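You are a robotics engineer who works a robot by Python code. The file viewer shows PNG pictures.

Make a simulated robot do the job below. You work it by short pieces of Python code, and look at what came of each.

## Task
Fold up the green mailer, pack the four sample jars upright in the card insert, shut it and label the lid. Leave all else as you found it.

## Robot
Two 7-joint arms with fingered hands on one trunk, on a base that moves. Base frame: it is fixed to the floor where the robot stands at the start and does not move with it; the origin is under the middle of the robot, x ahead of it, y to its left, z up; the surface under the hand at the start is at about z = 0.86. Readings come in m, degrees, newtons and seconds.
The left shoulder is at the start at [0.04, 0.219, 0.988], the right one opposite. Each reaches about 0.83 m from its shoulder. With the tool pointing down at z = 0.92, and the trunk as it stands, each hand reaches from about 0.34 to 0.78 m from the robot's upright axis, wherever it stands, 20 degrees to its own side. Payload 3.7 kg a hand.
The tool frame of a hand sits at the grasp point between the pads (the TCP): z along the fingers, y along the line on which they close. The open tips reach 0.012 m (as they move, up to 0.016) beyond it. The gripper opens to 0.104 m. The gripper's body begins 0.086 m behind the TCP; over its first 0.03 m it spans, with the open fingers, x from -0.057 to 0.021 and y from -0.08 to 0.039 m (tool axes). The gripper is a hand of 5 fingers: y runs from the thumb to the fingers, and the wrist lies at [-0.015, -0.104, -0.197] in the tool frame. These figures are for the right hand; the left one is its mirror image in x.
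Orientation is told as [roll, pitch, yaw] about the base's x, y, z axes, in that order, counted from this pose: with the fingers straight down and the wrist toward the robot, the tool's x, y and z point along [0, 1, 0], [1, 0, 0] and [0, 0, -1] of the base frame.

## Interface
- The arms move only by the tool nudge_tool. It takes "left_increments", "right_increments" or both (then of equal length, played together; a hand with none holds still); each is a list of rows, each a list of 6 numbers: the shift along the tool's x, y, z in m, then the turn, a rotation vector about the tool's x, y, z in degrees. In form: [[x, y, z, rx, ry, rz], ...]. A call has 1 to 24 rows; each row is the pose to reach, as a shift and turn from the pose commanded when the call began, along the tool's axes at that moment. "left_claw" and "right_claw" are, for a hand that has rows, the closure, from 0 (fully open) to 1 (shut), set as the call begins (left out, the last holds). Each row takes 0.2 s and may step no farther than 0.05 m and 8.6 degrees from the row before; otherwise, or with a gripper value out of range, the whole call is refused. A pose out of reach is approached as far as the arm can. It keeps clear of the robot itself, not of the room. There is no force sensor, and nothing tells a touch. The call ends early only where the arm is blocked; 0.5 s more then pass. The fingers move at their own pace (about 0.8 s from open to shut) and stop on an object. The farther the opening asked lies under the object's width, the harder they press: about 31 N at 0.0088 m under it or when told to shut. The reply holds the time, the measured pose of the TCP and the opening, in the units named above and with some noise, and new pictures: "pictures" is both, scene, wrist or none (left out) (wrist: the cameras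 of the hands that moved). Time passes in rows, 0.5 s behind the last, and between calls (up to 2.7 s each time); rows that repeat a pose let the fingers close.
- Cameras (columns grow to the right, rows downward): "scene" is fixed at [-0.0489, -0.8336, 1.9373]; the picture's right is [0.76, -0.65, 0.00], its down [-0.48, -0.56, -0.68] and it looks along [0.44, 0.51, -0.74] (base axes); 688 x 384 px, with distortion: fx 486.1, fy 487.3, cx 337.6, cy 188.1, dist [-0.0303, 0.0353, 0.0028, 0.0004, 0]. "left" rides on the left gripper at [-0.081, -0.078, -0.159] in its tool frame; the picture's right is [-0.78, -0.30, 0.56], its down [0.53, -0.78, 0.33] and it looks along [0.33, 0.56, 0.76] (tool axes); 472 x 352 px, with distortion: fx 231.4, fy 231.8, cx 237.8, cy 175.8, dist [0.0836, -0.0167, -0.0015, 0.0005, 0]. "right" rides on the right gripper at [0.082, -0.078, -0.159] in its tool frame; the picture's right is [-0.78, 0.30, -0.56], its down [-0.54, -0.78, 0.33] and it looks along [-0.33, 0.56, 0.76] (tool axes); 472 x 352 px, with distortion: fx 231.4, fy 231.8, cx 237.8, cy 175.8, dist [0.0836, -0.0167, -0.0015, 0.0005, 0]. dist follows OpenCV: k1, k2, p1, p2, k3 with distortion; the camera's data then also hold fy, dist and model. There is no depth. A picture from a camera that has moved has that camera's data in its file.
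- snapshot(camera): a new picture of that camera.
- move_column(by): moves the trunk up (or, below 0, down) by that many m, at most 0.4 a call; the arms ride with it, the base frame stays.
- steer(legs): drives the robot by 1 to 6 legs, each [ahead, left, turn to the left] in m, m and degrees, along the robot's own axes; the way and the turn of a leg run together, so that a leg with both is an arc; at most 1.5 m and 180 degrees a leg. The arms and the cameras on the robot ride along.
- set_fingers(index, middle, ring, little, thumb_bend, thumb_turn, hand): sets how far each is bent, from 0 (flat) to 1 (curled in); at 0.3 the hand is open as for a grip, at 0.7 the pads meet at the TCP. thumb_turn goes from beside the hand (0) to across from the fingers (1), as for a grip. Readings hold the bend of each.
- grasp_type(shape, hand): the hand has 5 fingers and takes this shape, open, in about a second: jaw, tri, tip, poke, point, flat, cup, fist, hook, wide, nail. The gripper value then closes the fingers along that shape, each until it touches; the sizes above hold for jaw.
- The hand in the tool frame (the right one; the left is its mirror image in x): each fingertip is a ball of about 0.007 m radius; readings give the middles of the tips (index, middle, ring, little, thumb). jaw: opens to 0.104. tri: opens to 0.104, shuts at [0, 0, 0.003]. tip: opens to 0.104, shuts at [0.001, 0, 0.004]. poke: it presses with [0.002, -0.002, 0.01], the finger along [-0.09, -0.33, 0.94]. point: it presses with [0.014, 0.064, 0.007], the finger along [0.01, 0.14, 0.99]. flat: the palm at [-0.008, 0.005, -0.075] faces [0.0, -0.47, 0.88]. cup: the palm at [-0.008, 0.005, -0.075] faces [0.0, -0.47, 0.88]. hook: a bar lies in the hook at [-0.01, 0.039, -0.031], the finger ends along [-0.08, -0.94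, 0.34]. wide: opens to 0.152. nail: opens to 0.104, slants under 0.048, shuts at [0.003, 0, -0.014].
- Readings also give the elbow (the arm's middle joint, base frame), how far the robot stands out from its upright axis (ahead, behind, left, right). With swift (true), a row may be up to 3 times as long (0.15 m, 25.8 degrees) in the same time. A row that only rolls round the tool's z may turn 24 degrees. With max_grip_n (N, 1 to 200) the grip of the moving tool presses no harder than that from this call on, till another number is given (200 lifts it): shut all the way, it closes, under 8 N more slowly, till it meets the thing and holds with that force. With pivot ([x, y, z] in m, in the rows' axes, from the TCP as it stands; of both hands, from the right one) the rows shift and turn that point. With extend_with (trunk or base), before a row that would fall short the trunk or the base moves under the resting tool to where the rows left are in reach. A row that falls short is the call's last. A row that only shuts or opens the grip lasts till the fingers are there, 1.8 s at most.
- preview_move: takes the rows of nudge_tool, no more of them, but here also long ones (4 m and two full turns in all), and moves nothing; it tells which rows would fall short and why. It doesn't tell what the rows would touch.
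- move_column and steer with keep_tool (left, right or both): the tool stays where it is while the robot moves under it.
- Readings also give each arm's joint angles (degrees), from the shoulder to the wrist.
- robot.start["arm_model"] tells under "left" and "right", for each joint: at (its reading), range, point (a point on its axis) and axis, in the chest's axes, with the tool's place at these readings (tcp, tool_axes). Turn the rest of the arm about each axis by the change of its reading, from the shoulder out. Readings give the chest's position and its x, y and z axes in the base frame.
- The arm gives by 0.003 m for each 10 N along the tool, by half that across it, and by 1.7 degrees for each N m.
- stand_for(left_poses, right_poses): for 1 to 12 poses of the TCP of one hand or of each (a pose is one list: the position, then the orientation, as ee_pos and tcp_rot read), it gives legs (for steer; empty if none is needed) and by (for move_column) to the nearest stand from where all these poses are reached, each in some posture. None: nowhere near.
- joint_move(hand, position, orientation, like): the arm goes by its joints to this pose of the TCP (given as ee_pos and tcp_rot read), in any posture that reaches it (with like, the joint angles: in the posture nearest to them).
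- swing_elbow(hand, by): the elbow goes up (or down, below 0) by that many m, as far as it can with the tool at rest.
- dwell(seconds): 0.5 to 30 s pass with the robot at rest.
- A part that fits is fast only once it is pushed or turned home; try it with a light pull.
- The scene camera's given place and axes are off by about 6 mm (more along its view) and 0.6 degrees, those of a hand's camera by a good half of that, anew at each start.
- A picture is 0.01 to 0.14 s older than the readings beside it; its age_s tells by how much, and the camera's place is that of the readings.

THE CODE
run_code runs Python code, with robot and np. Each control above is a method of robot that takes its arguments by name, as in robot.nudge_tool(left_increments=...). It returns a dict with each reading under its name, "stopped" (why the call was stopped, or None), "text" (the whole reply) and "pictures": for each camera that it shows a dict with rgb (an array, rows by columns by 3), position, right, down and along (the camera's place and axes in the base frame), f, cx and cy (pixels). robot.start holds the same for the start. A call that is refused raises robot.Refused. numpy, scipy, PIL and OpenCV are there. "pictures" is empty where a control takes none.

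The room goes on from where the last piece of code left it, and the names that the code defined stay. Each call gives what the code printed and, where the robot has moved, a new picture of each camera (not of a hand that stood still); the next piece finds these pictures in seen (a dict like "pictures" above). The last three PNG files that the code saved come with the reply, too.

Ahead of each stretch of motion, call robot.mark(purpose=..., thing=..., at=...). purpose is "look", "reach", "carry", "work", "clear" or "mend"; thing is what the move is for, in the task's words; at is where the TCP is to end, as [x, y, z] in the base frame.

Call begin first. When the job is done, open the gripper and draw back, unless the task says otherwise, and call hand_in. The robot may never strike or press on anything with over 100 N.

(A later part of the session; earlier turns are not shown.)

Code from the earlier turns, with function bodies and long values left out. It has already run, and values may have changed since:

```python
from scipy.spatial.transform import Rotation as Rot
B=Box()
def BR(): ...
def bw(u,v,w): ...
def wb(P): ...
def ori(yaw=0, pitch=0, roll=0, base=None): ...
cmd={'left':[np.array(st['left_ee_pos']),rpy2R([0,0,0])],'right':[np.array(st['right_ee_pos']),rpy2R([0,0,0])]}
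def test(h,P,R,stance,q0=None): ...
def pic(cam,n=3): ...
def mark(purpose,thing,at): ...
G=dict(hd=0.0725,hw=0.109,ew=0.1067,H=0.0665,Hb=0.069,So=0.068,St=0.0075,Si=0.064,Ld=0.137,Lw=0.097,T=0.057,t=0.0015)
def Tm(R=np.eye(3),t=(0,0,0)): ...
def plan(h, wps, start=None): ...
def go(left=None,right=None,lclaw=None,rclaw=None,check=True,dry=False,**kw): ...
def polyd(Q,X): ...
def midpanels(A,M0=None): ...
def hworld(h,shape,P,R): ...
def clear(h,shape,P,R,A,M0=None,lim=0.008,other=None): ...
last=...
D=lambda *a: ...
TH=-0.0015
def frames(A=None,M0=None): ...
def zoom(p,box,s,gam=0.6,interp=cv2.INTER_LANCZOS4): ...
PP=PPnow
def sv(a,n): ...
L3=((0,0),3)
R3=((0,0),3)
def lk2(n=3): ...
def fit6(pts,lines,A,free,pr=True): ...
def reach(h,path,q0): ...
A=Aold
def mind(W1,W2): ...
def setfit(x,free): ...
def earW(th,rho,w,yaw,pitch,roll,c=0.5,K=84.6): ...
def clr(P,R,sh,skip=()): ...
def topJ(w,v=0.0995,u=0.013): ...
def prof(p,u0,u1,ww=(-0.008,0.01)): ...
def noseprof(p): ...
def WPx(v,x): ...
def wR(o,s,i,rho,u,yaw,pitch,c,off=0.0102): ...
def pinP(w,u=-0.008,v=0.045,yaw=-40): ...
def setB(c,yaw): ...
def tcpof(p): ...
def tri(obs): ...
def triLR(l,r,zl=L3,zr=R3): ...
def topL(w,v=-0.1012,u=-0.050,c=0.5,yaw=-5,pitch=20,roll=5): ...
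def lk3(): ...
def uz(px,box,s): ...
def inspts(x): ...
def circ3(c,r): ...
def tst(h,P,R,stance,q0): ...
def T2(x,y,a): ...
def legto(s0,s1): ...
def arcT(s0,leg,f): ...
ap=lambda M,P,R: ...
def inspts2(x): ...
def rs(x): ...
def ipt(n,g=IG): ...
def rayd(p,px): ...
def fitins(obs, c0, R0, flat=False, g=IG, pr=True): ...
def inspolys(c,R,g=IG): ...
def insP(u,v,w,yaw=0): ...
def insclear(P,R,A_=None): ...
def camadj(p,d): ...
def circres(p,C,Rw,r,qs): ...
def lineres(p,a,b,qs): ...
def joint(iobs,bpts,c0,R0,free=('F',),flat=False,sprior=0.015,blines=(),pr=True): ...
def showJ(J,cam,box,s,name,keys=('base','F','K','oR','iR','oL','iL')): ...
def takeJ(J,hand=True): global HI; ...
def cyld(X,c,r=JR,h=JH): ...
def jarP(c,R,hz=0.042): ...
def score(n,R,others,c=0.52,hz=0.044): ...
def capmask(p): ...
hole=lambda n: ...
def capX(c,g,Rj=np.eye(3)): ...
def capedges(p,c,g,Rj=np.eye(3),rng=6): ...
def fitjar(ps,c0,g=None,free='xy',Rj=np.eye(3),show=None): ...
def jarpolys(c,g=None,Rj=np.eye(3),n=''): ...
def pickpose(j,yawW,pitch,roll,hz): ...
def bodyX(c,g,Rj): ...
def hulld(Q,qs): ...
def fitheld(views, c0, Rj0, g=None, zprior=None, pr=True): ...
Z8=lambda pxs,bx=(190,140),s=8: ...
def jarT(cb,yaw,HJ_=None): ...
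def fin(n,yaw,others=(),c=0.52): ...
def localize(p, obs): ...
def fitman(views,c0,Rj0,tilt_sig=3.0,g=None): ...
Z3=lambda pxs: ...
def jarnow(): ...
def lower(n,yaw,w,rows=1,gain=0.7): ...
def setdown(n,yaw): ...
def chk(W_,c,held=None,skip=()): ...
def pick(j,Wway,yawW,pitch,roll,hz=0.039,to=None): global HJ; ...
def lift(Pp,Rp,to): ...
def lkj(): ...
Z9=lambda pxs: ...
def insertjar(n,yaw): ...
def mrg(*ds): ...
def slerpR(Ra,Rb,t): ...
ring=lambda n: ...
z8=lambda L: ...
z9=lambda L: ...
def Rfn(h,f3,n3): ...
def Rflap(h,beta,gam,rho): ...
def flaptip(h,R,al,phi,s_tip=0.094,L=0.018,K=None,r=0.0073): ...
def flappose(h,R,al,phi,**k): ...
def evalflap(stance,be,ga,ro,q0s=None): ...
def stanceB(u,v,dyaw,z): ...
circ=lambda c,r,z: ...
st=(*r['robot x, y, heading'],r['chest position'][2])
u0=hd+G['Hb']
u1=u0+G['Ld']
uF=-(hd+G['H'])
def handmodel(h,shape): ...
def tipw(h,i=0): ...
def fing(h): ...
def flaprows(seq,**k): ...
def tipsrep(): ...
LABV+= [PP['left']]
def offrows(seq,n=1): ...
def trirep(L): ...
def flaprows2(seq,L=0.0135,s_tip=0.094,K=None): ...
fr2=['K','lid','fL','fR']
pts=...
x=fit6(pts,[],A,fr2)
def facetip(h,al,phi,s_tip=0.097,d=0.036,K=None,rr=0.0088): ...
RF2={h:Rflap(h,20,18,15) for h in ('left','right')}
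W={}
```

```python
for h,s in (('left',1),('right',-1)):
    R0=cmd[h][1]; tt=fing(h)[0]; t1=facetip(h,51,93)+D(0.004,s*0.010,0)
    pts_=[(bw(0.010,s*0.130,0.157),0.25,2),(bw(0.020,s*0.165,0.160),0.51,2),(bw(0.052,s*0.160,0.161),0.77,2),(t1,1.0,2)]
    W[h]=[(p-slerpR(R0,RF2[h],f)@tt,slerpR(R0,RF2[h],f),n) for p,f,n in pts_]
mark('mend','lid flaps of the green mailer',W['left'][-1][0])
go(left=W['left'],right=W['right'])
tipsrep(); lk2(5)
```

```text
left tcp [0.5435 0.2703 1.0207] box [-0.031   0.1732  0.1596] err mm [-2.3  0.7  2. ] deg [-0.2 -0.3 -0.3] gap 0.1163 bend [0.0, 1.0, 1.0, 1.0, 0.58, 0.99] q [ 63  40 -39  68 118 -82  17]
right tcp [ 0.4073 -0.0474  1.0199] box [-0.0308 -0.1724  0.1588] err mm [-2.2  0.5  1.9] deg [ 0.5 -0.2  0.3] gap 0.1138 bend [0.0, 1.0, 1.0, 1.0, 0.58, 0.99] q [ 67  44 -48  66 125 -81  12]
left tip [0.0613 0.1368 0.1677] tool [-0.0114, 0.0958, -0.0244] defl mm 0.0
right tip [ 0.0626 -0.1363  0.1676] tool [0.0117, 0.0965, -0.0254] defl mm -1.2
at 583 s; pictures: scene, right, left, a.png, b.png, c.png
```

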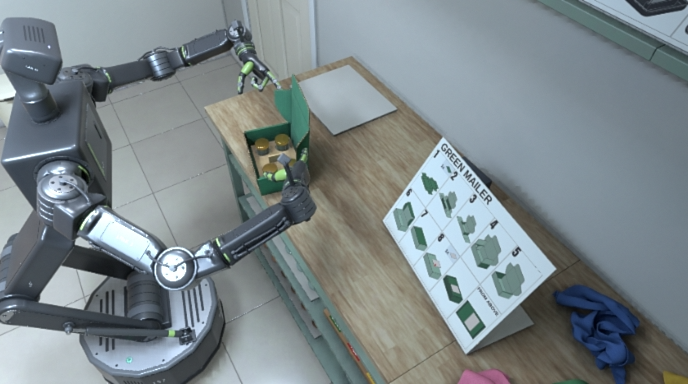

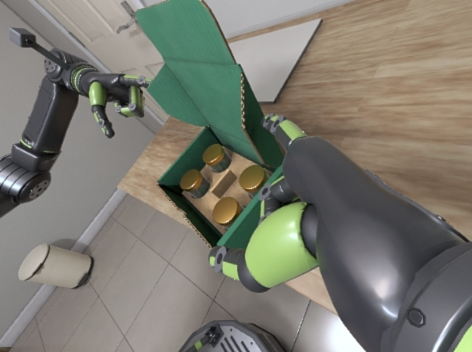

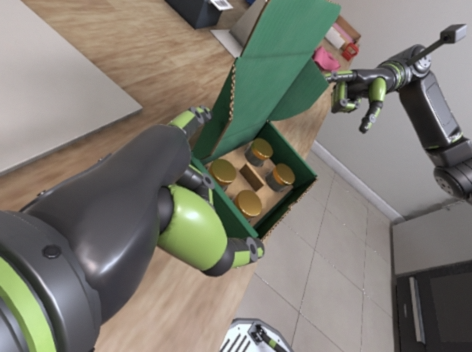

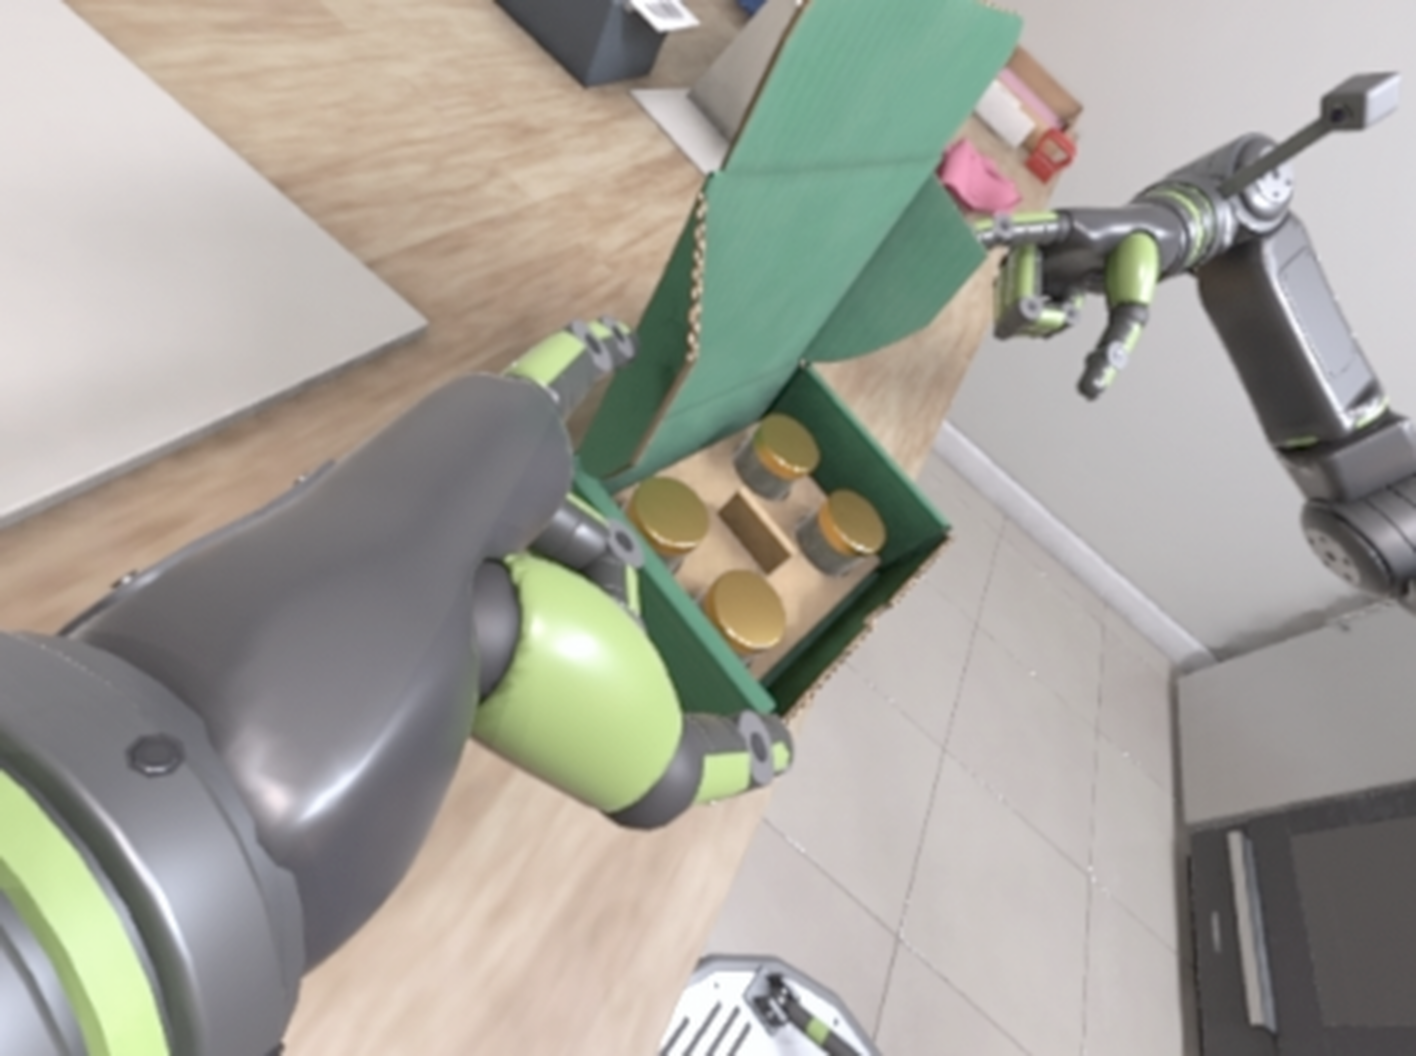

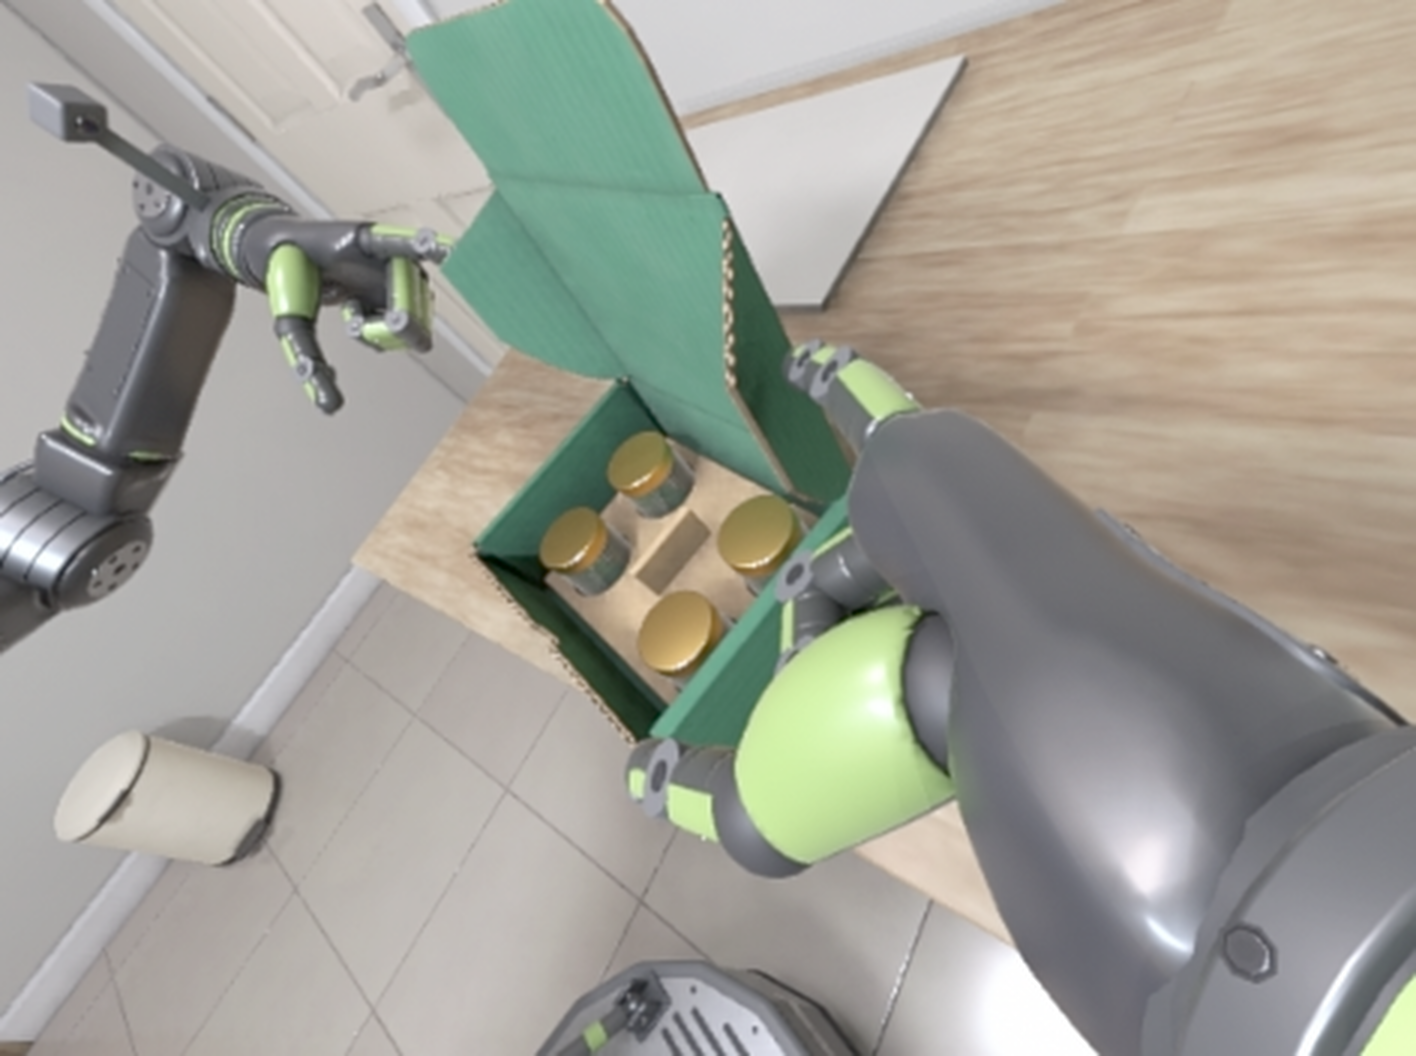

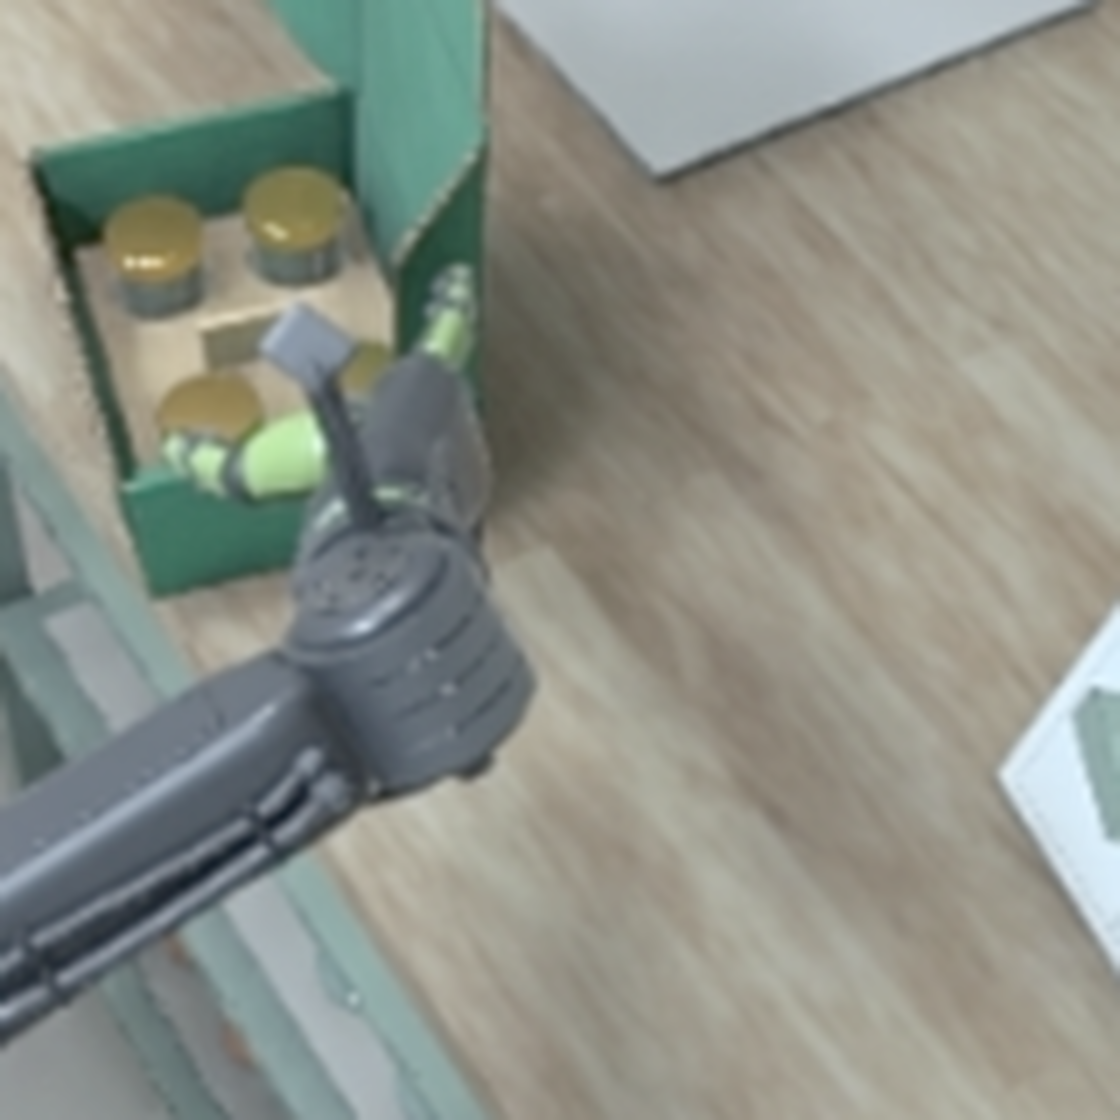

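```python
LABV.append(PP['left'])
o=trirep((('lidL',(712,174),(492,178)),('lidR',(942,158),(719,195)),('flapL',(693,358),(441,268)),('flapR',(986,254),(731,385)),('lowL',(633,466),(505,343)),('lowR',(925,327),(787,488))))
pts=[('left','lid',u1,0.0965,-0.0015,(712,174),L3),('left','fL',u0+0.1125,0.156,-0.0015,(693,358),L3),('left','fL',u0+0.059,0.156,-0.0015,(633,466),L3),('left','lid',u1,-0.0965,0,(942,158),L3),('left','fR',u0+0.1125,-0.156,0,(986,254),L3),('left','fR',u0+0.059,-0.156,0,(925,327),L3),
('left','F',uF,-0.1037,-0.0015,(950,537),L3),('left','lid',u0,-0.0965,0,(803,358),L3),
('right','lid',u1,-0.0965,-0.0015,(719,195),R3),('right','fR',u0+0.1125,-0.156,-0.0015,(731,385),R3),('right','fR',u0+0.059,-0.156,-0.0015,(787,488),R3),('right','lid',u1,0.0965,0,(492,178),R3),('right','fL',u0+0.1125,0.156,0,(441,268),R3),('right','fL',u0+0.059,0.156,0,(505,343),R3),
('right','F',uF,0.1037,-0.0015,(477,556),R3),('right','lid',u0,0.0965,0,(625,375),R3)]
x=fit6(pts,[],A,fr2)
```

```text
lidL [0.0841 0.0953 0.2081] [0.5, 0.5]
lidR [ 0.0828 -0.0993  0.2101] [1.2, 1.2]
flapL [0.0386 0.1346 0.1851] [0.0, 0.0]
flapR [ 0.037  -0.1334  0.1851] [0.8, 0.8]
lowL [0.0345 0.1328 0.132 ] [0.2, 0.2]
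lowR [ 0.0324 -0.1312  0.1345] [1.1, 1.1]
d(uvw) [-0.1 -1.8  2.6] rot [-0.31 -1.05 -0.09] {'K': np.float64(85.0), 'lid': np.float64(0.1), 'fL': np.float64(49.2), 'fR': np.float64(51.6)} [0.7 0.4 1.  1.1 1.6 0.3 0.3 3.  0.3 1.2 3.2 0.8 0.6 0.4 0.3 3.6] []
at 583 s; pictures: none, as the robot has not moved
```

```python
B.c=B.c+D(-0.0005,-0.001,0)
def facerows(seq,s_tip=0.096,d=0.036):
    return {h:[(facetip(h,al,ph,s_tip=s_tip,d=d,K=K)+D(du/1000,-s*o/1000,0)-RF2[h]@fing(h)[0],RF2[h],1) for al,ph,K,o,du in seq] for h,s in (('left',1),('right',-1))}
seq=[(50,93,84.5,-2,2),(53,93,84.5,1,2),(59,93,84.5,2,2),(66,93,84.5,2.5,2),(73,92.5,84.5,3,2),(80,92,84.5,3.5,2),(87,91,85,4,2),(93,89,85.5,4,2),(98,86,86,4,2),(98,81,87,4,2),(98,76,88,4,2),(98,71,89,4,2)]
W=facerows(seq)
mark('work','lid flaps of the green mailer',facetip('left',98,37)-RF2['left']@fing('left')[0])
go(left=W['left'],right=W['right'])
tipsrep(); lk2(1)
```

```text
left tcp [0.4739 0.2527 0.9998] box [-0.0875  0.1306  0.1387] err mm [-2.7 -2.2  0.1] deg [ 0.1 -0.2  0. ] gap 0.1187 bend [0.0, 1.0, 1.0, 1.0, 0.52, 0.99] q [ 54  46 -40  89 117 -71  24]
right tcp [0.3701 0.0085 1.    ] box [-0.0865 -0.1347  0.1389] err mm [-1.8 -1.6  0.9] deg [ 0.3 -0.2  0.1] gap 0.1106 bend [0.02, 1.0, 1.0, 1.0, 0.58, 0.99] q [ 58  52 -48  87 125 -69  19]
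left tip [0.0085 0.0958 0.1454] tool [-0.0095, 0.0983, -0.0266] defl mm -3.3
right tip [ 0.0029 -0.0983  0.1467] tool [0.0117, 0.0935, -0.0225] defl mm 2.9
at 586 s; pictures: scene, right, left, a.png, b.png, c.png
```

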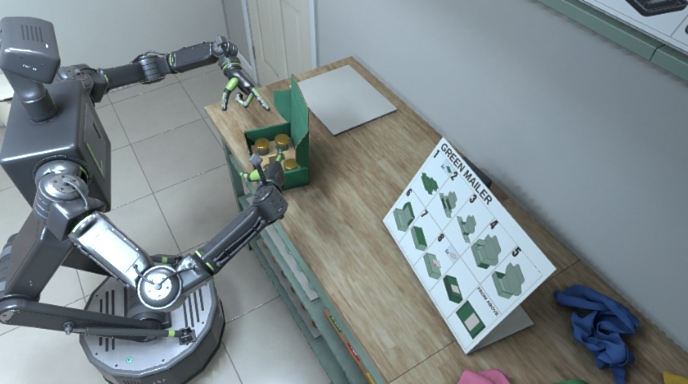

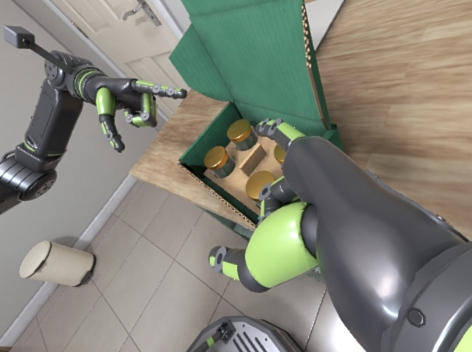

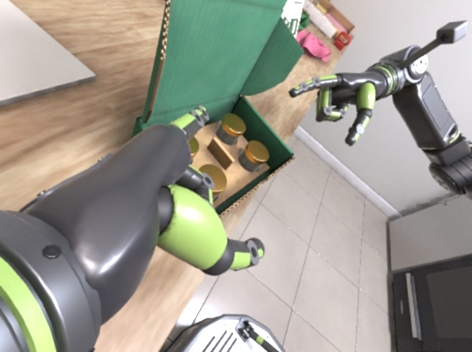

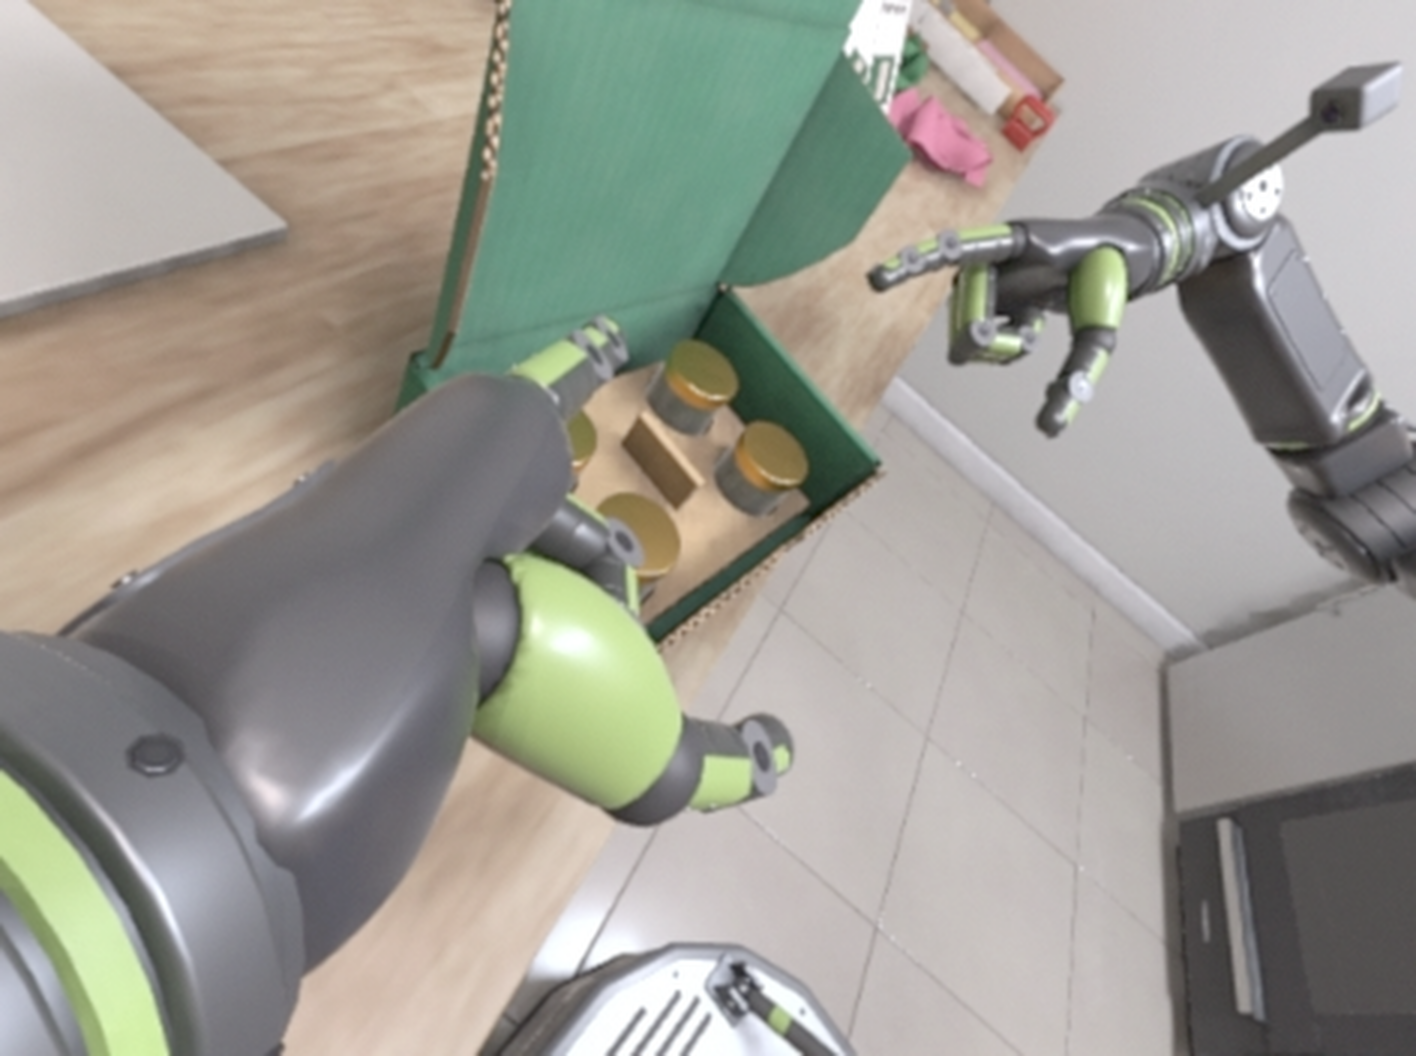

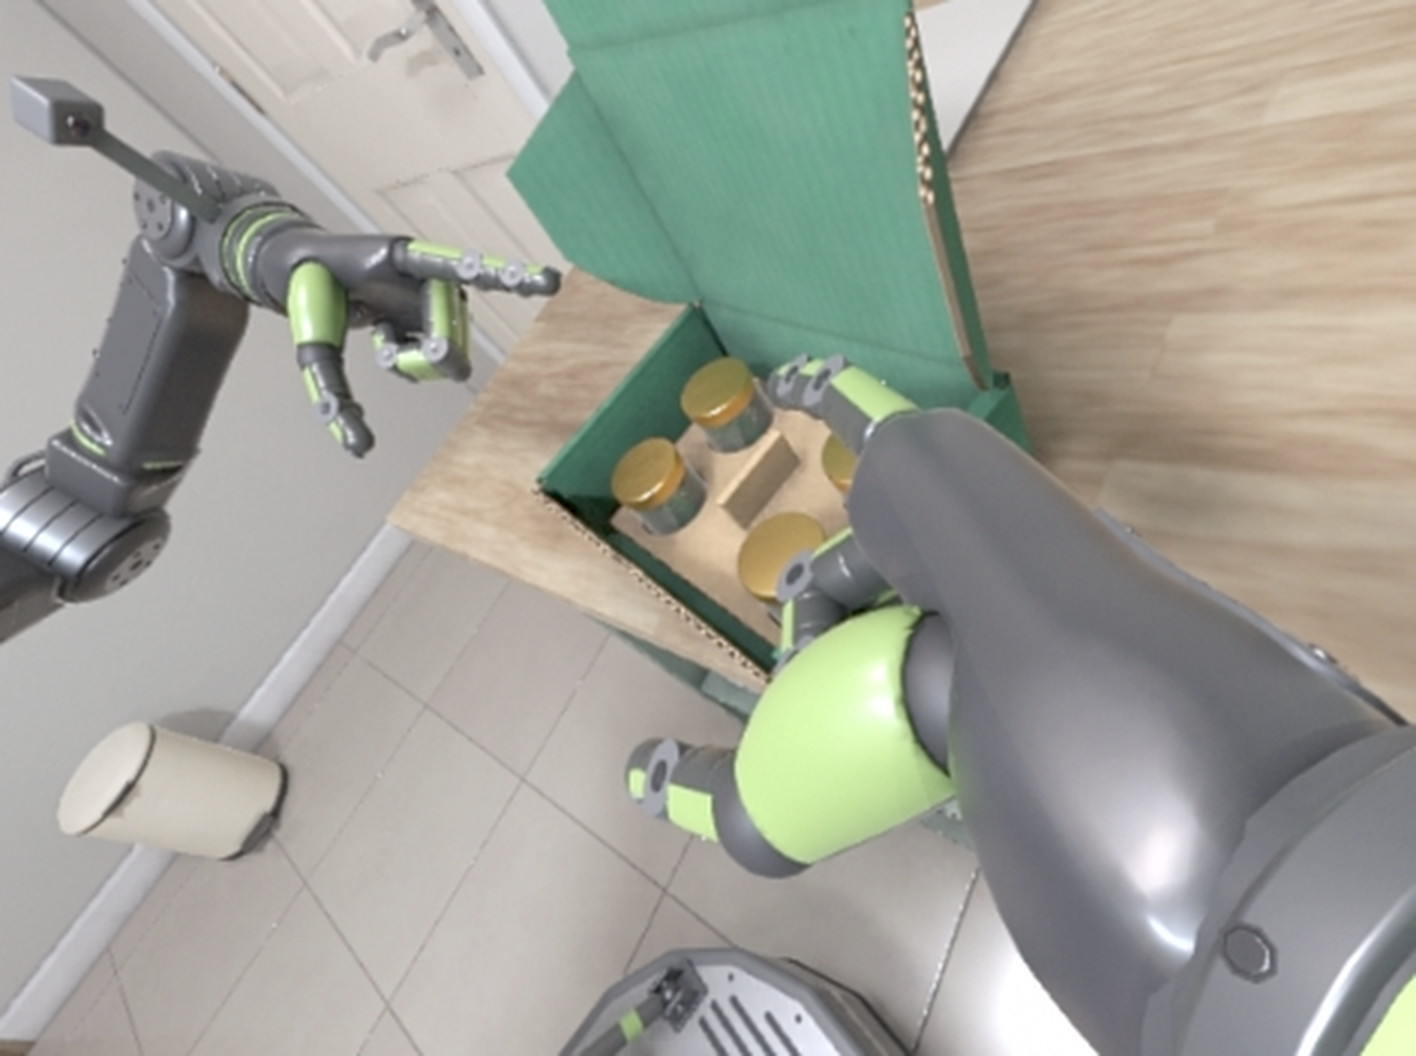

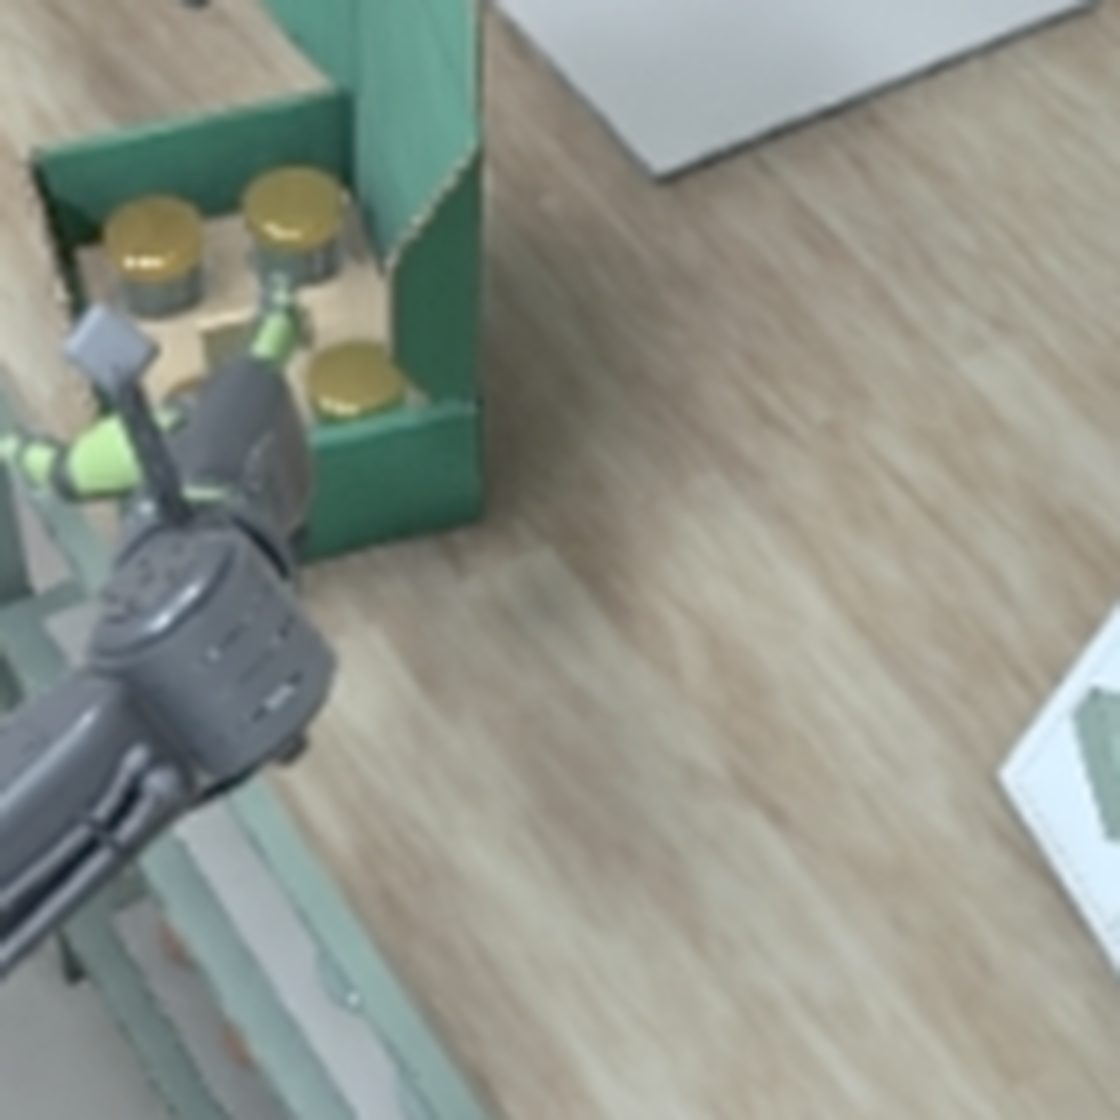

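```python
lk2(5)
def Rfree(h,beta,gam,rho): return Rflap(h,beta,gam,rho)
A.update(fL=55,fR=55,lid=3)
def lidpt(s_,v,off,A_=None,du=0):
    M=frames(A_ or A)['lid']; return (M@np.array([u0+s_,v,TH+off,1]))[:3]+D(du,0,0)
RS=Rflap('left',58,4,35)
Ms=Tm(BR(),B.c+D(0.06,0,0))
def tuckpose(al,R,d=0.040,v=-0.005,M0=None,A_=None,claw=0.0,h='right'):
    A2={**(A_ or A),'tuck':al}; M=frames(A2,M0)['tuck']; hm=handmodel(h,claw); t=hm['middle'][-1,:3]
    c=(M@np.array([u1+d,v,TH-0.0085,1]))[:3]; P=c-R@t; Q=midpanels(A2,M0)['tuck']; n=-M[:3,2]
    for it in range(40):
        X=np.vstack([w for k,w in hworld(h,claw,P,R).items() if k in('index','middle','ring','little')]); Xl=(np.linalg.inv(M)@np.c_[X[:,:3],np.ones(len(X))].T).T
        dd=polyd(Q,X[:,:3])-X[:,3]-0.0015; pen=-dd.min()
        ins=(Xl[:,2]>TH)&(Xl[:,0]<u1+0.06)&(Xl[:,0]>u1)&(Xl[:,2]<TH+0.02)
        if pen<0.0002 and not ins.any(): break
        P=P+n*0.001
    return P,R
for yaw,pit,rol in ((0,25,0),(15,25,0),(15,25,15),(25,30,10)):
    R=ori(yaw,pit,rol); q=np.array(last['right_joint angles'],float); o=[]
    for al in (0,30,60,90,112):
        P,_=tuckpose(al,R,M0=Ms); q,e,mg,el=test('right',P,R,st,q); o.append((int(mg),round(e,3)))
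    print(yaw,pit,rol,o,np.round(q))
PLs=lidpt(0.098,0.0,0.0085,du=0.06)-RS@fing('left')[0]
print(tst('left',PLs,RS,st,last['left_joint angles']),tst('left',PLs-D(0.06,0,0),RS,st,last['left_joint angles']))
R=ori(15,25,5)
for al in (0,15,30,45,60,75,90,100,112):
    P,_=tuckpose(al,R,M0=Ms); A2={**A,'tuck':al}
    print(al,np.round(wb(P+R@handmodel('right',0.0)['middle'][-1,:3]),3),clear('right',0.0,P,R,A2,M0=Ms,lim=0.004,other=hworld('left','idx',PLs,RS))[:4],clear('left','idx',PLs,RS,A2,M0=Ms,lim=0.012)[:4], round(float(mind(hworld('right',0.0,P,R),hworld('left','idx',PLs,RS))),3))
```

```text
0 25 0 [(34, np.float64(0.0)), (36, np.float64(0.0)), (34, np.float64(0.0)), (34, np.float64(0.0)), (34, np.float64(0.0))] [ 95.  18. -85.  94.  35. -81.  78.]
15 25 0 [(41, np.float64(0.0)), (45, np.float64(0.0)), (46, np.float64(0.0)), (45, np.float64(0.0)), (46, np.float64(0.0))] [ 87.  26. -75.  98.  37. -69.  60.]
15 25 15 [(45, np.float64(0.0)), (49, np.float64(0.0)), (51, np.float64(0.0)), (47, np.float64(0.0)), (46, np.float64(0.0))] [ 80.  31. -66.  98.  46. -58.  55.]
25 30 10 [(47, np.float64(0.0)), (51, np.float64(0.0)), (51, np.float64(0.0)), (47, np.float64(0.0)), (46, np.float64(0.0))] [ 74.  33. -61.  97.  48. -50.  41.]
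48(e92) 36(e107)
0 [ 0.175 -0.005  0.244] [(0, 'index5', 'tuck'), (3, 'middle5', 'tuck')] [(-3, 'index7', 'lid')] 0.043
15 [ 0.155 -0.005  0.249] [(0, 'index7', 'tuck'), (3, 'middle6', 'tuck')] [(-3, 'index7', 'lid')] 0.05
30 [ 0.137 -0.005  0.247] [(0, 'index8', 'tuck'), (3, 'middle7', 'tuck')] [(-3, 'index7', 'lid')] 0.055
45 [ 0.125 -0.005  0.243] [(0, 'index11', 'tuck'), (3, 'middle11', 'tuck')] [(-3, 'index7', 'lid')] 0.051
60 [ 0.115 -0.005  0.236] [(1, 'index11', 'tuck'), (2, 'middle11', 'tuck')] [(-3, 'index7', 'lid')] 0.046
75 [ 0.108 -0.005  0.225] [(0, 'index11', 'tuck'), (0, 'middle11', 'tuck'), (3, 'ring11', 'tuck')] [(-3, 'index7', 'lid')] 0.041
90 [ 0.104 -0.005  0.215] [(0, 'middle11', 'tuck'), (1, 'index11', 'tuck'), (2, 'ring11', 'tuck')] [(-3, 'index7', 'lid')] 0.033
100 [ 0.103 -0.005  0.209] [(1, 'middle11', 'tuck'), (2, 'ring11', 'tuck'), (3, 'index11', 'tuck')] [(-3, 'index7', 'lid')] 0.027
112 [ 0.103 -0.005  0.2  ] [(0, 'middle11', 'tuck'), (0, 'ring11', 'tuck'), (3, 'index11', 'tuck')] [(-3, 'index7', 'lid'), (6, 'index2', 'tuck')] 0.018
at 586 s; pictures: a.png, b.png, c.png
```

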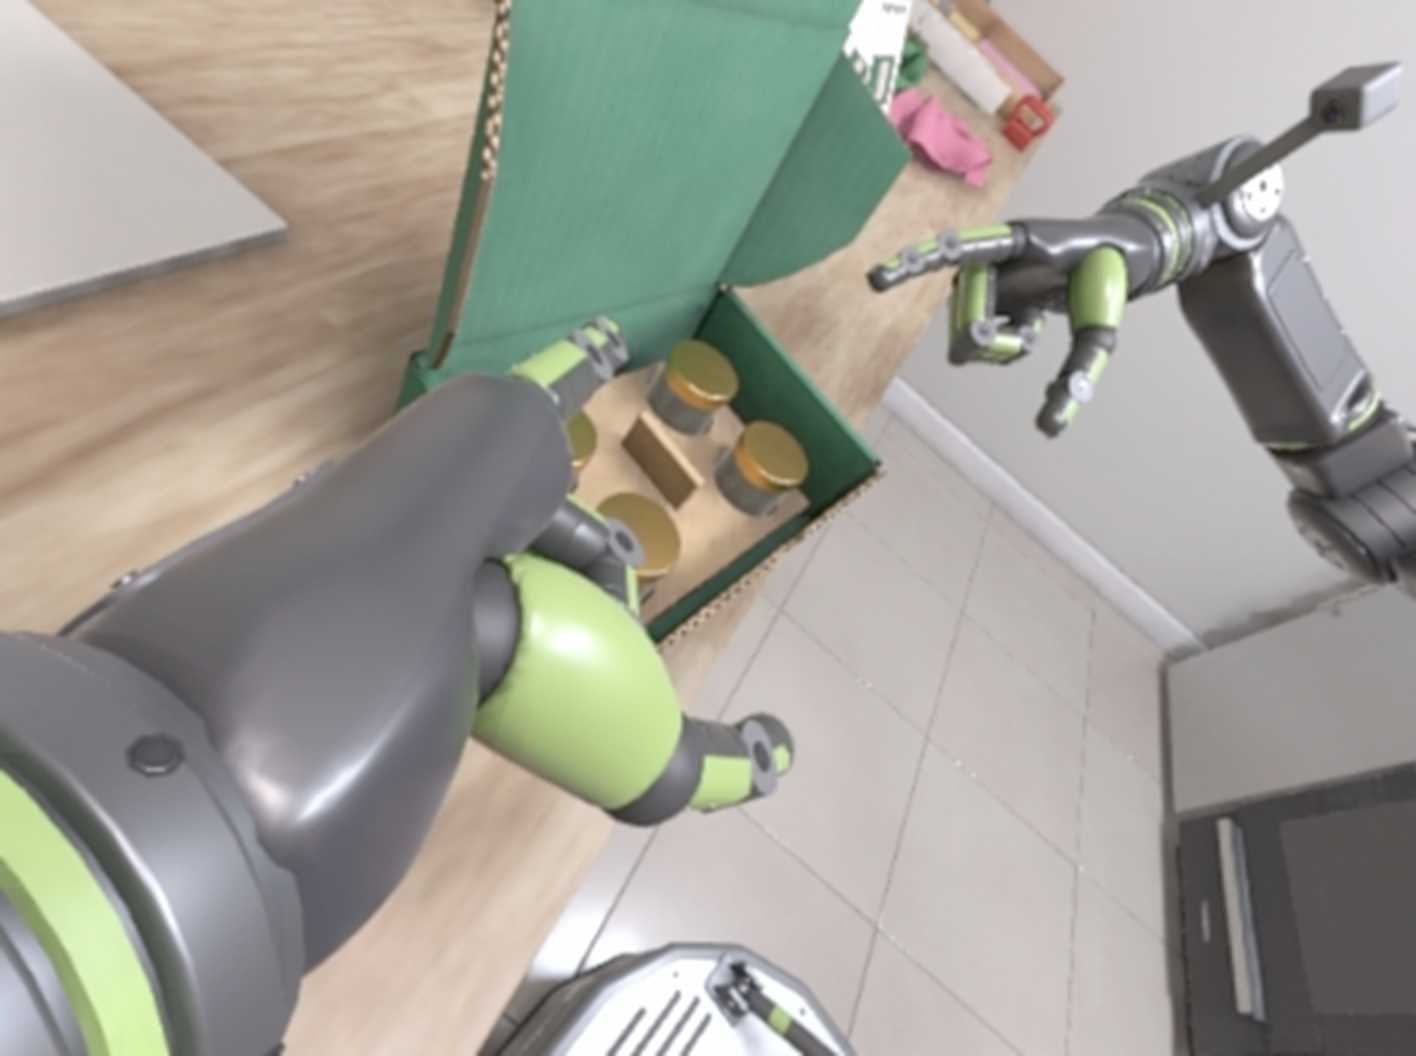

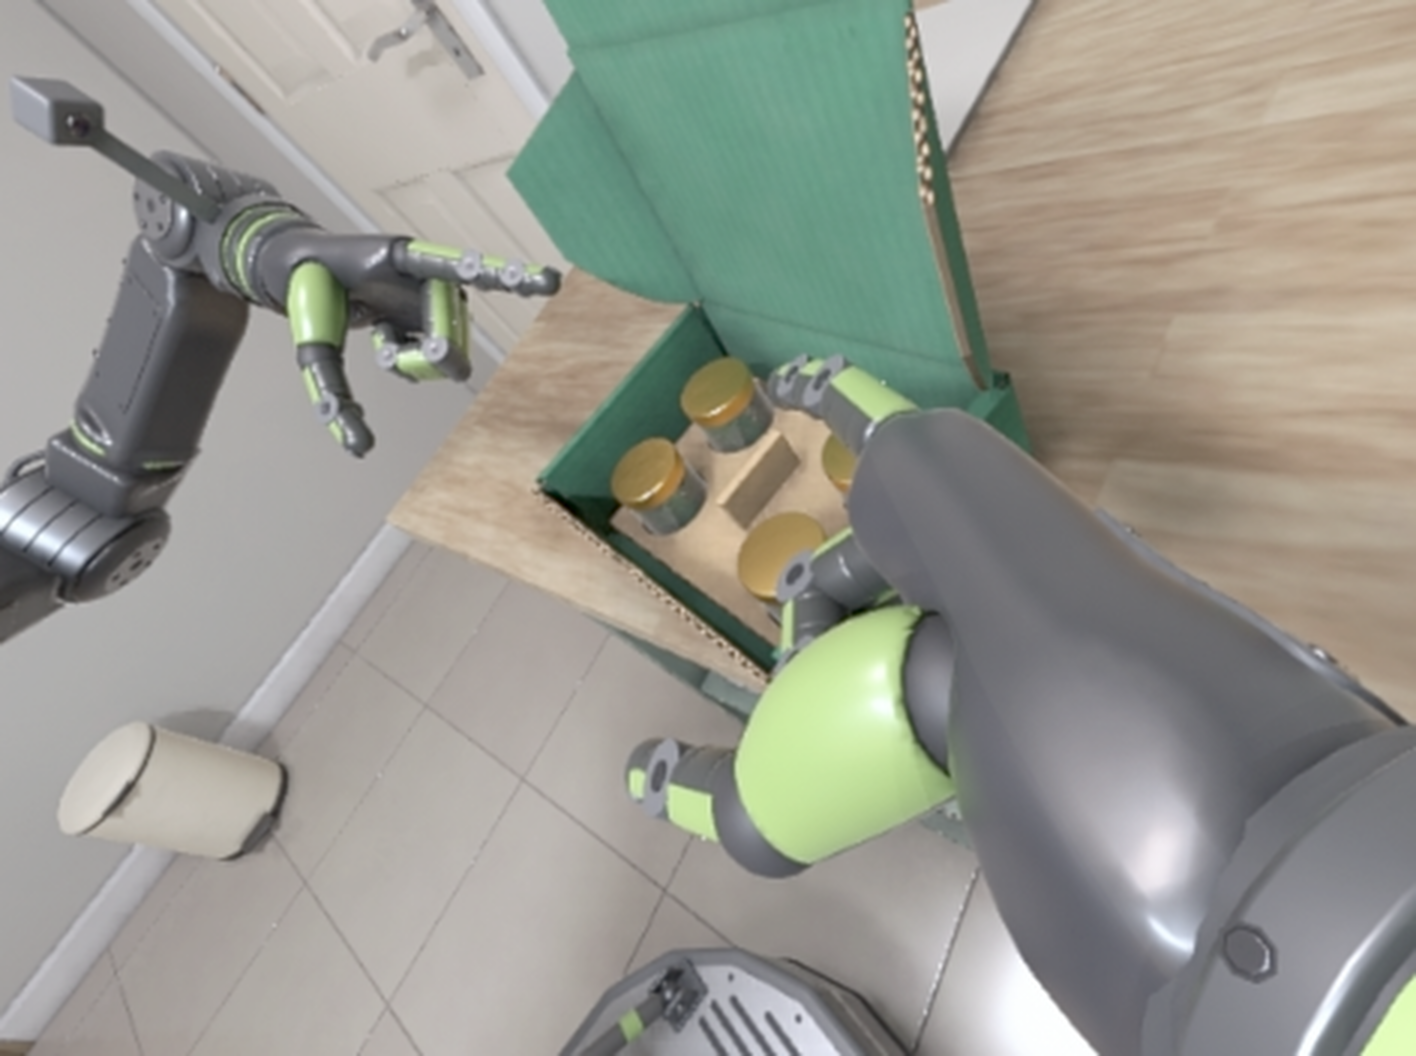

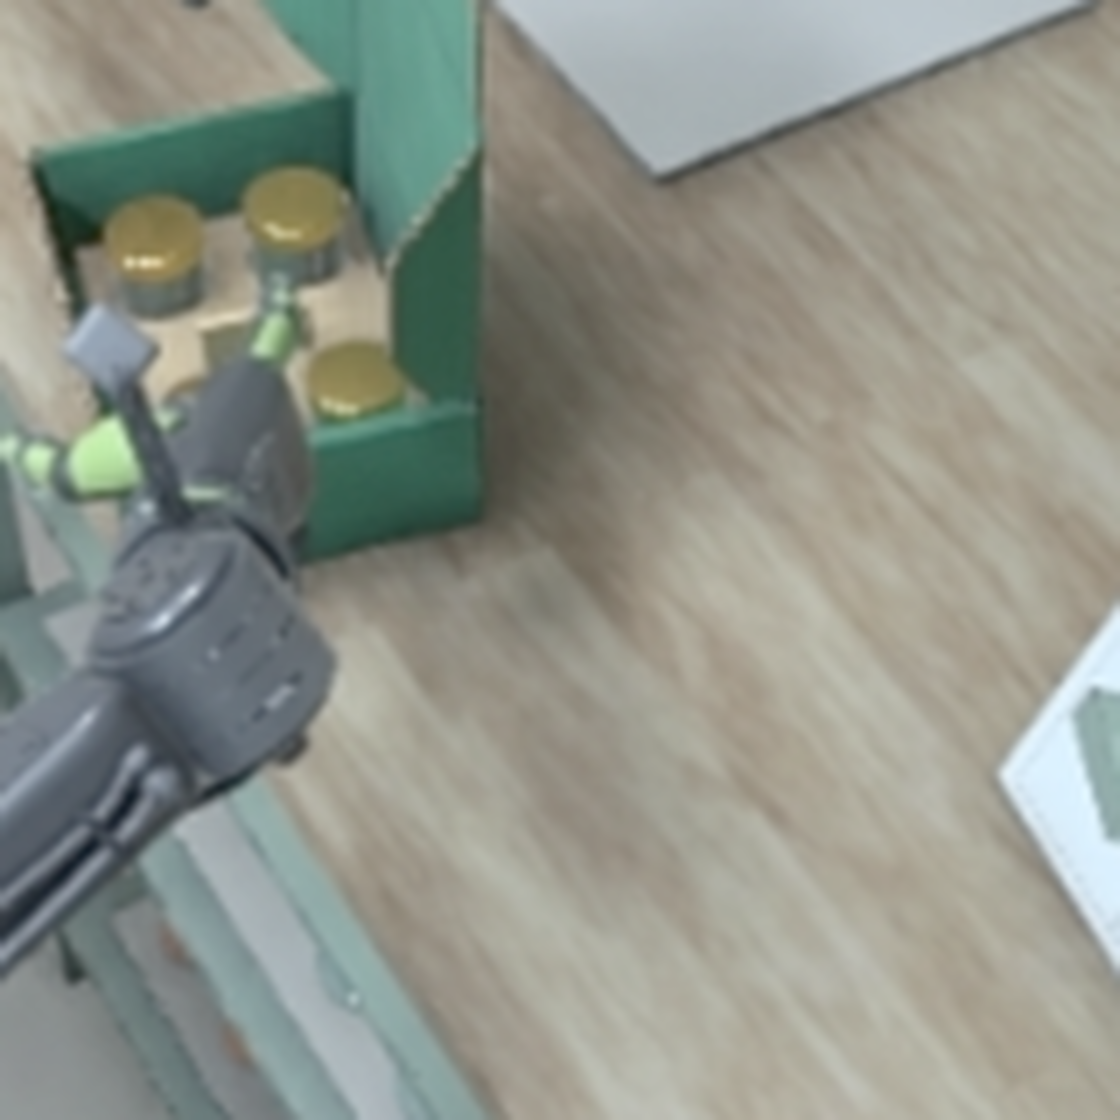

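```python
pts=[('left','fL',u0+0.1125,0.156,-0.0015,(488,180),L3),('left','fL',u0+0.059,0.156,-0.0015,(453,335),L3),('left','fR',u0+0.1125,-0.156,0,(911,157),L3),('left','fR',u0+0.059,-0.156,0,(850,241),L3),('left','lid',u0+0.1325,-0.0965,0,(843,52),L3),
('left','F',uF,-0.1037,-0.0015,(882,472),L3),('left','lid',u0,-0.0965,0,(722,283),L3),
('right','fR',u0+0.1125,-0.156,-0.0015,(928,203),R3),('right','fR',u0+0.059,-0.156,-0.0015,(968,355),R3),('right','lid',u1,0.0965,0,(567,47),R3),('right','fL',u0+0.1125,0.156,0,(509,175),R3),('right','fL',u0+0.059,0.156,0,(565,258),R3),
('right','F',uF,0.1037,-0.0015,(537,490),R3),('right','lid',u0,0.0965,0,(699,298),R3)]
x=fit6(pts,[],A,fr2)
o=trirep((('flapL',(488,180),(509,175)),('flapR',(911,157),(928,203))))
RT=ori(18,25,5); tt=fing('left')[0]
R0=cmd['left'][1]; c0=lidpt(0.096,0.004,0.0085)
WL=[(bw(0.012,0.06,0.155)-slerpR(R0,RS,0.55)@tt,slerpR(R0,RS,0.55),3),(c0-D(0.02,0,0)-RS@tt,RS,3),(c0-RS@tt,RS,1),(c0+D(0.066,0,0)-RS@tt,RS,7)]
PT0=tuckpose(0,RT,v=-0.018,M0=Ms)[0]; PTpre=PT0+D(0.012,0,0.045)
R0r=cmd['right'][1]
WR=[(bw(-0.075,-0.13,0.23),slerpR(R0r,RT,0.4),5),(bw(0.0,-0.08,0.285),slerpR(R0r,RT,0.8),5),(PTpre,RT,4)]
plL=plan('left',WL); plR=plan('right',WR); print(len(plL),len(plR),wb(PTpre))
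for i,(a,b) in enumerate(zip(plL,plR)):
    du=max(0,wb(a[0]+a[1]@tt)[0]-wb(c0)[0]); M_=Tm(BR(),B.c+D(du,0,0))
    print(i,clear('left','idx',*a,A,M0=M_,lim=0.02)[:2],clear('right',0.0,*b,A,M0=M_,lim=0.03)[:2],round(float(mind(hworld('right',0.0,*b),hworld('left','idx',*a))),3))
for h,pl in (('left',plL),('right',plR)):
    print(reach(h,pl,last[h+'_joint angles'])); print(max(round(float(np.degrees(Rot.from_matrix(a[1].T@b[1]).magnitude())),1) for a,b in zip([cmd[h]]+pl,pl)),max(round(float(np.linalg.norm(a[0]-b[0])),3) for a,b in zip([cmd[h]]+pl,pl)))
```

```text
d(uvw) [1.3 2.1 1.7] rot [ 0.12  0.   -0.07] {'K': np.float64(84.9), 'lid': np.float64(2.1), 'fL': np.float64(53.4), 'fR': np.float64(51.6)} [1.6 1.2 1.3 1.4 1.9 0.5 3.6 0.4 1.6 1.9 1.8 2.  0.5 2.7] []
flapL [0.0377 0.133  0.1816] [0.1, 0.1]
flapR [ 0.0375 -0.1312  0.1818] [0.7, 0.7]
14 14 [ 0.1309609  -0.02539864  0.26978357]
0 [] [] 0.17
1 [] [] 0.16
2 [] [] 0.152
3 [] [] 0.145
4 [] [] 0.142
5 [(17, 'index7', 'lid')] [] 0.125
6 [(-3, 'index7', 'lid')] [] 0.129
7 [(-3, 'index7', 'lid')] [] 0.13
8 [(-3, 'index7', 'lid')] [] 0.134
9 [(-3, 'index7', 'lid')] [] 0.139
10 [(-3, 'index7', 'lid')] [(30, 'ring11', 'tuck')] 0.129
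11 [(-3, 'index7', 'lid')] [(18, 'ring11', 'tuck'), (20, 'middle11', 'tuck')] 0.121
12 [(-3, 'index7', 'lid')] [(20, 'index11', 'tuck'), (20, 'middle11', 'tuck')] 0.105
13 [(-3, 'index7', 'lid')] [] 0.086
('47 39 32 31 30 31 36 38 41 43 45 47 46 46', array([ 52,  24, -46,  91,  46, -37,  64]))
7.6 0.032
('40 40 41 42 43 43 44 45 46 47 51 53 48 42', array([ 95,  19, -68,  68,  58, -57,  33]))
5.6 0.036
at 586 s; pictures: none, as the robot has not moved
```

```python
B.c=B.c+D(0.001,0.0015,0); A.update(fL=53,fR=52,lid=2.3,K=84.7)
WR=[(bw(-0.075,-0.13,0.23),slerpR(R0r,RT,0.4),5),(bw(0.0,-0.08,0.295),slerpR(R0r,RT,0.8),5),(PTpre+D(0,0,0.004),RT,4)]
WL=[(bw(0.012,0.06,0.155)-slerpR(R0,RS,0.55)@tt,slerpR(R0,RS,0.55),3),(c0-D(0.02,0,0)-RS@tt,RS,3),(c0-RS@tt,RS,1),(c0+D(0.066,0,0)-RS@tt,RS,7)]
mark('mend','green mailer',WL[-1][0])
go(left=WL,right=WR,rclaw=0.0)
print(last['right_fingertips']); tipsrep(); lk2(1); PP['scene']=pic('scene',5); sv(zoom(PP['scene'],(240,45,370,200),8,0.6),'c.png')
```

```text
left tcp [0.5436 0.0648 0.9776] box [ 0.0497 -0.0161  0.1165] err mm [-1.9 -1.   0.3] deg [-0.1 -0.2 -0.1] gap 0.1195 bend [0.0, 1.0, 1.0, 1.0, 0.58, 0.99] q [ 54  26 -51  93  44 -36  70]
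right tcp [0.6084 0.0239 1.1362] box [ 0.1254 -0.0281  0.2751] err mm [-4.6 -1.2  1.3] deg [ 0.1 -0.2  0.1] gap 0.0974 bend [0.33, 0.3, 0.3, 0.31, 0.34, 0.97] q [ 95  20 -66  70  57 -59  34]
[[0.0066, 0.0536, 0.004], [-0.0112, 0.0593, 0.0041], [-0.028, 0.0601, 0.0002], [-0.0438, 0.0573, -0.0192], [0.0, -0.0588, 0.0023]]
left tip [0.1387 0.0053 0.1651] tool [-0.01, 0.0994, -0.0276] defl mm -4.7
right tip [ 0.1707 -0.006   0.2948] tool [0.0066, 0.0536, 0.004] defl mm 48.6
at 593 s; pictures: scene, right, left, a.png, b.png, c.png
```

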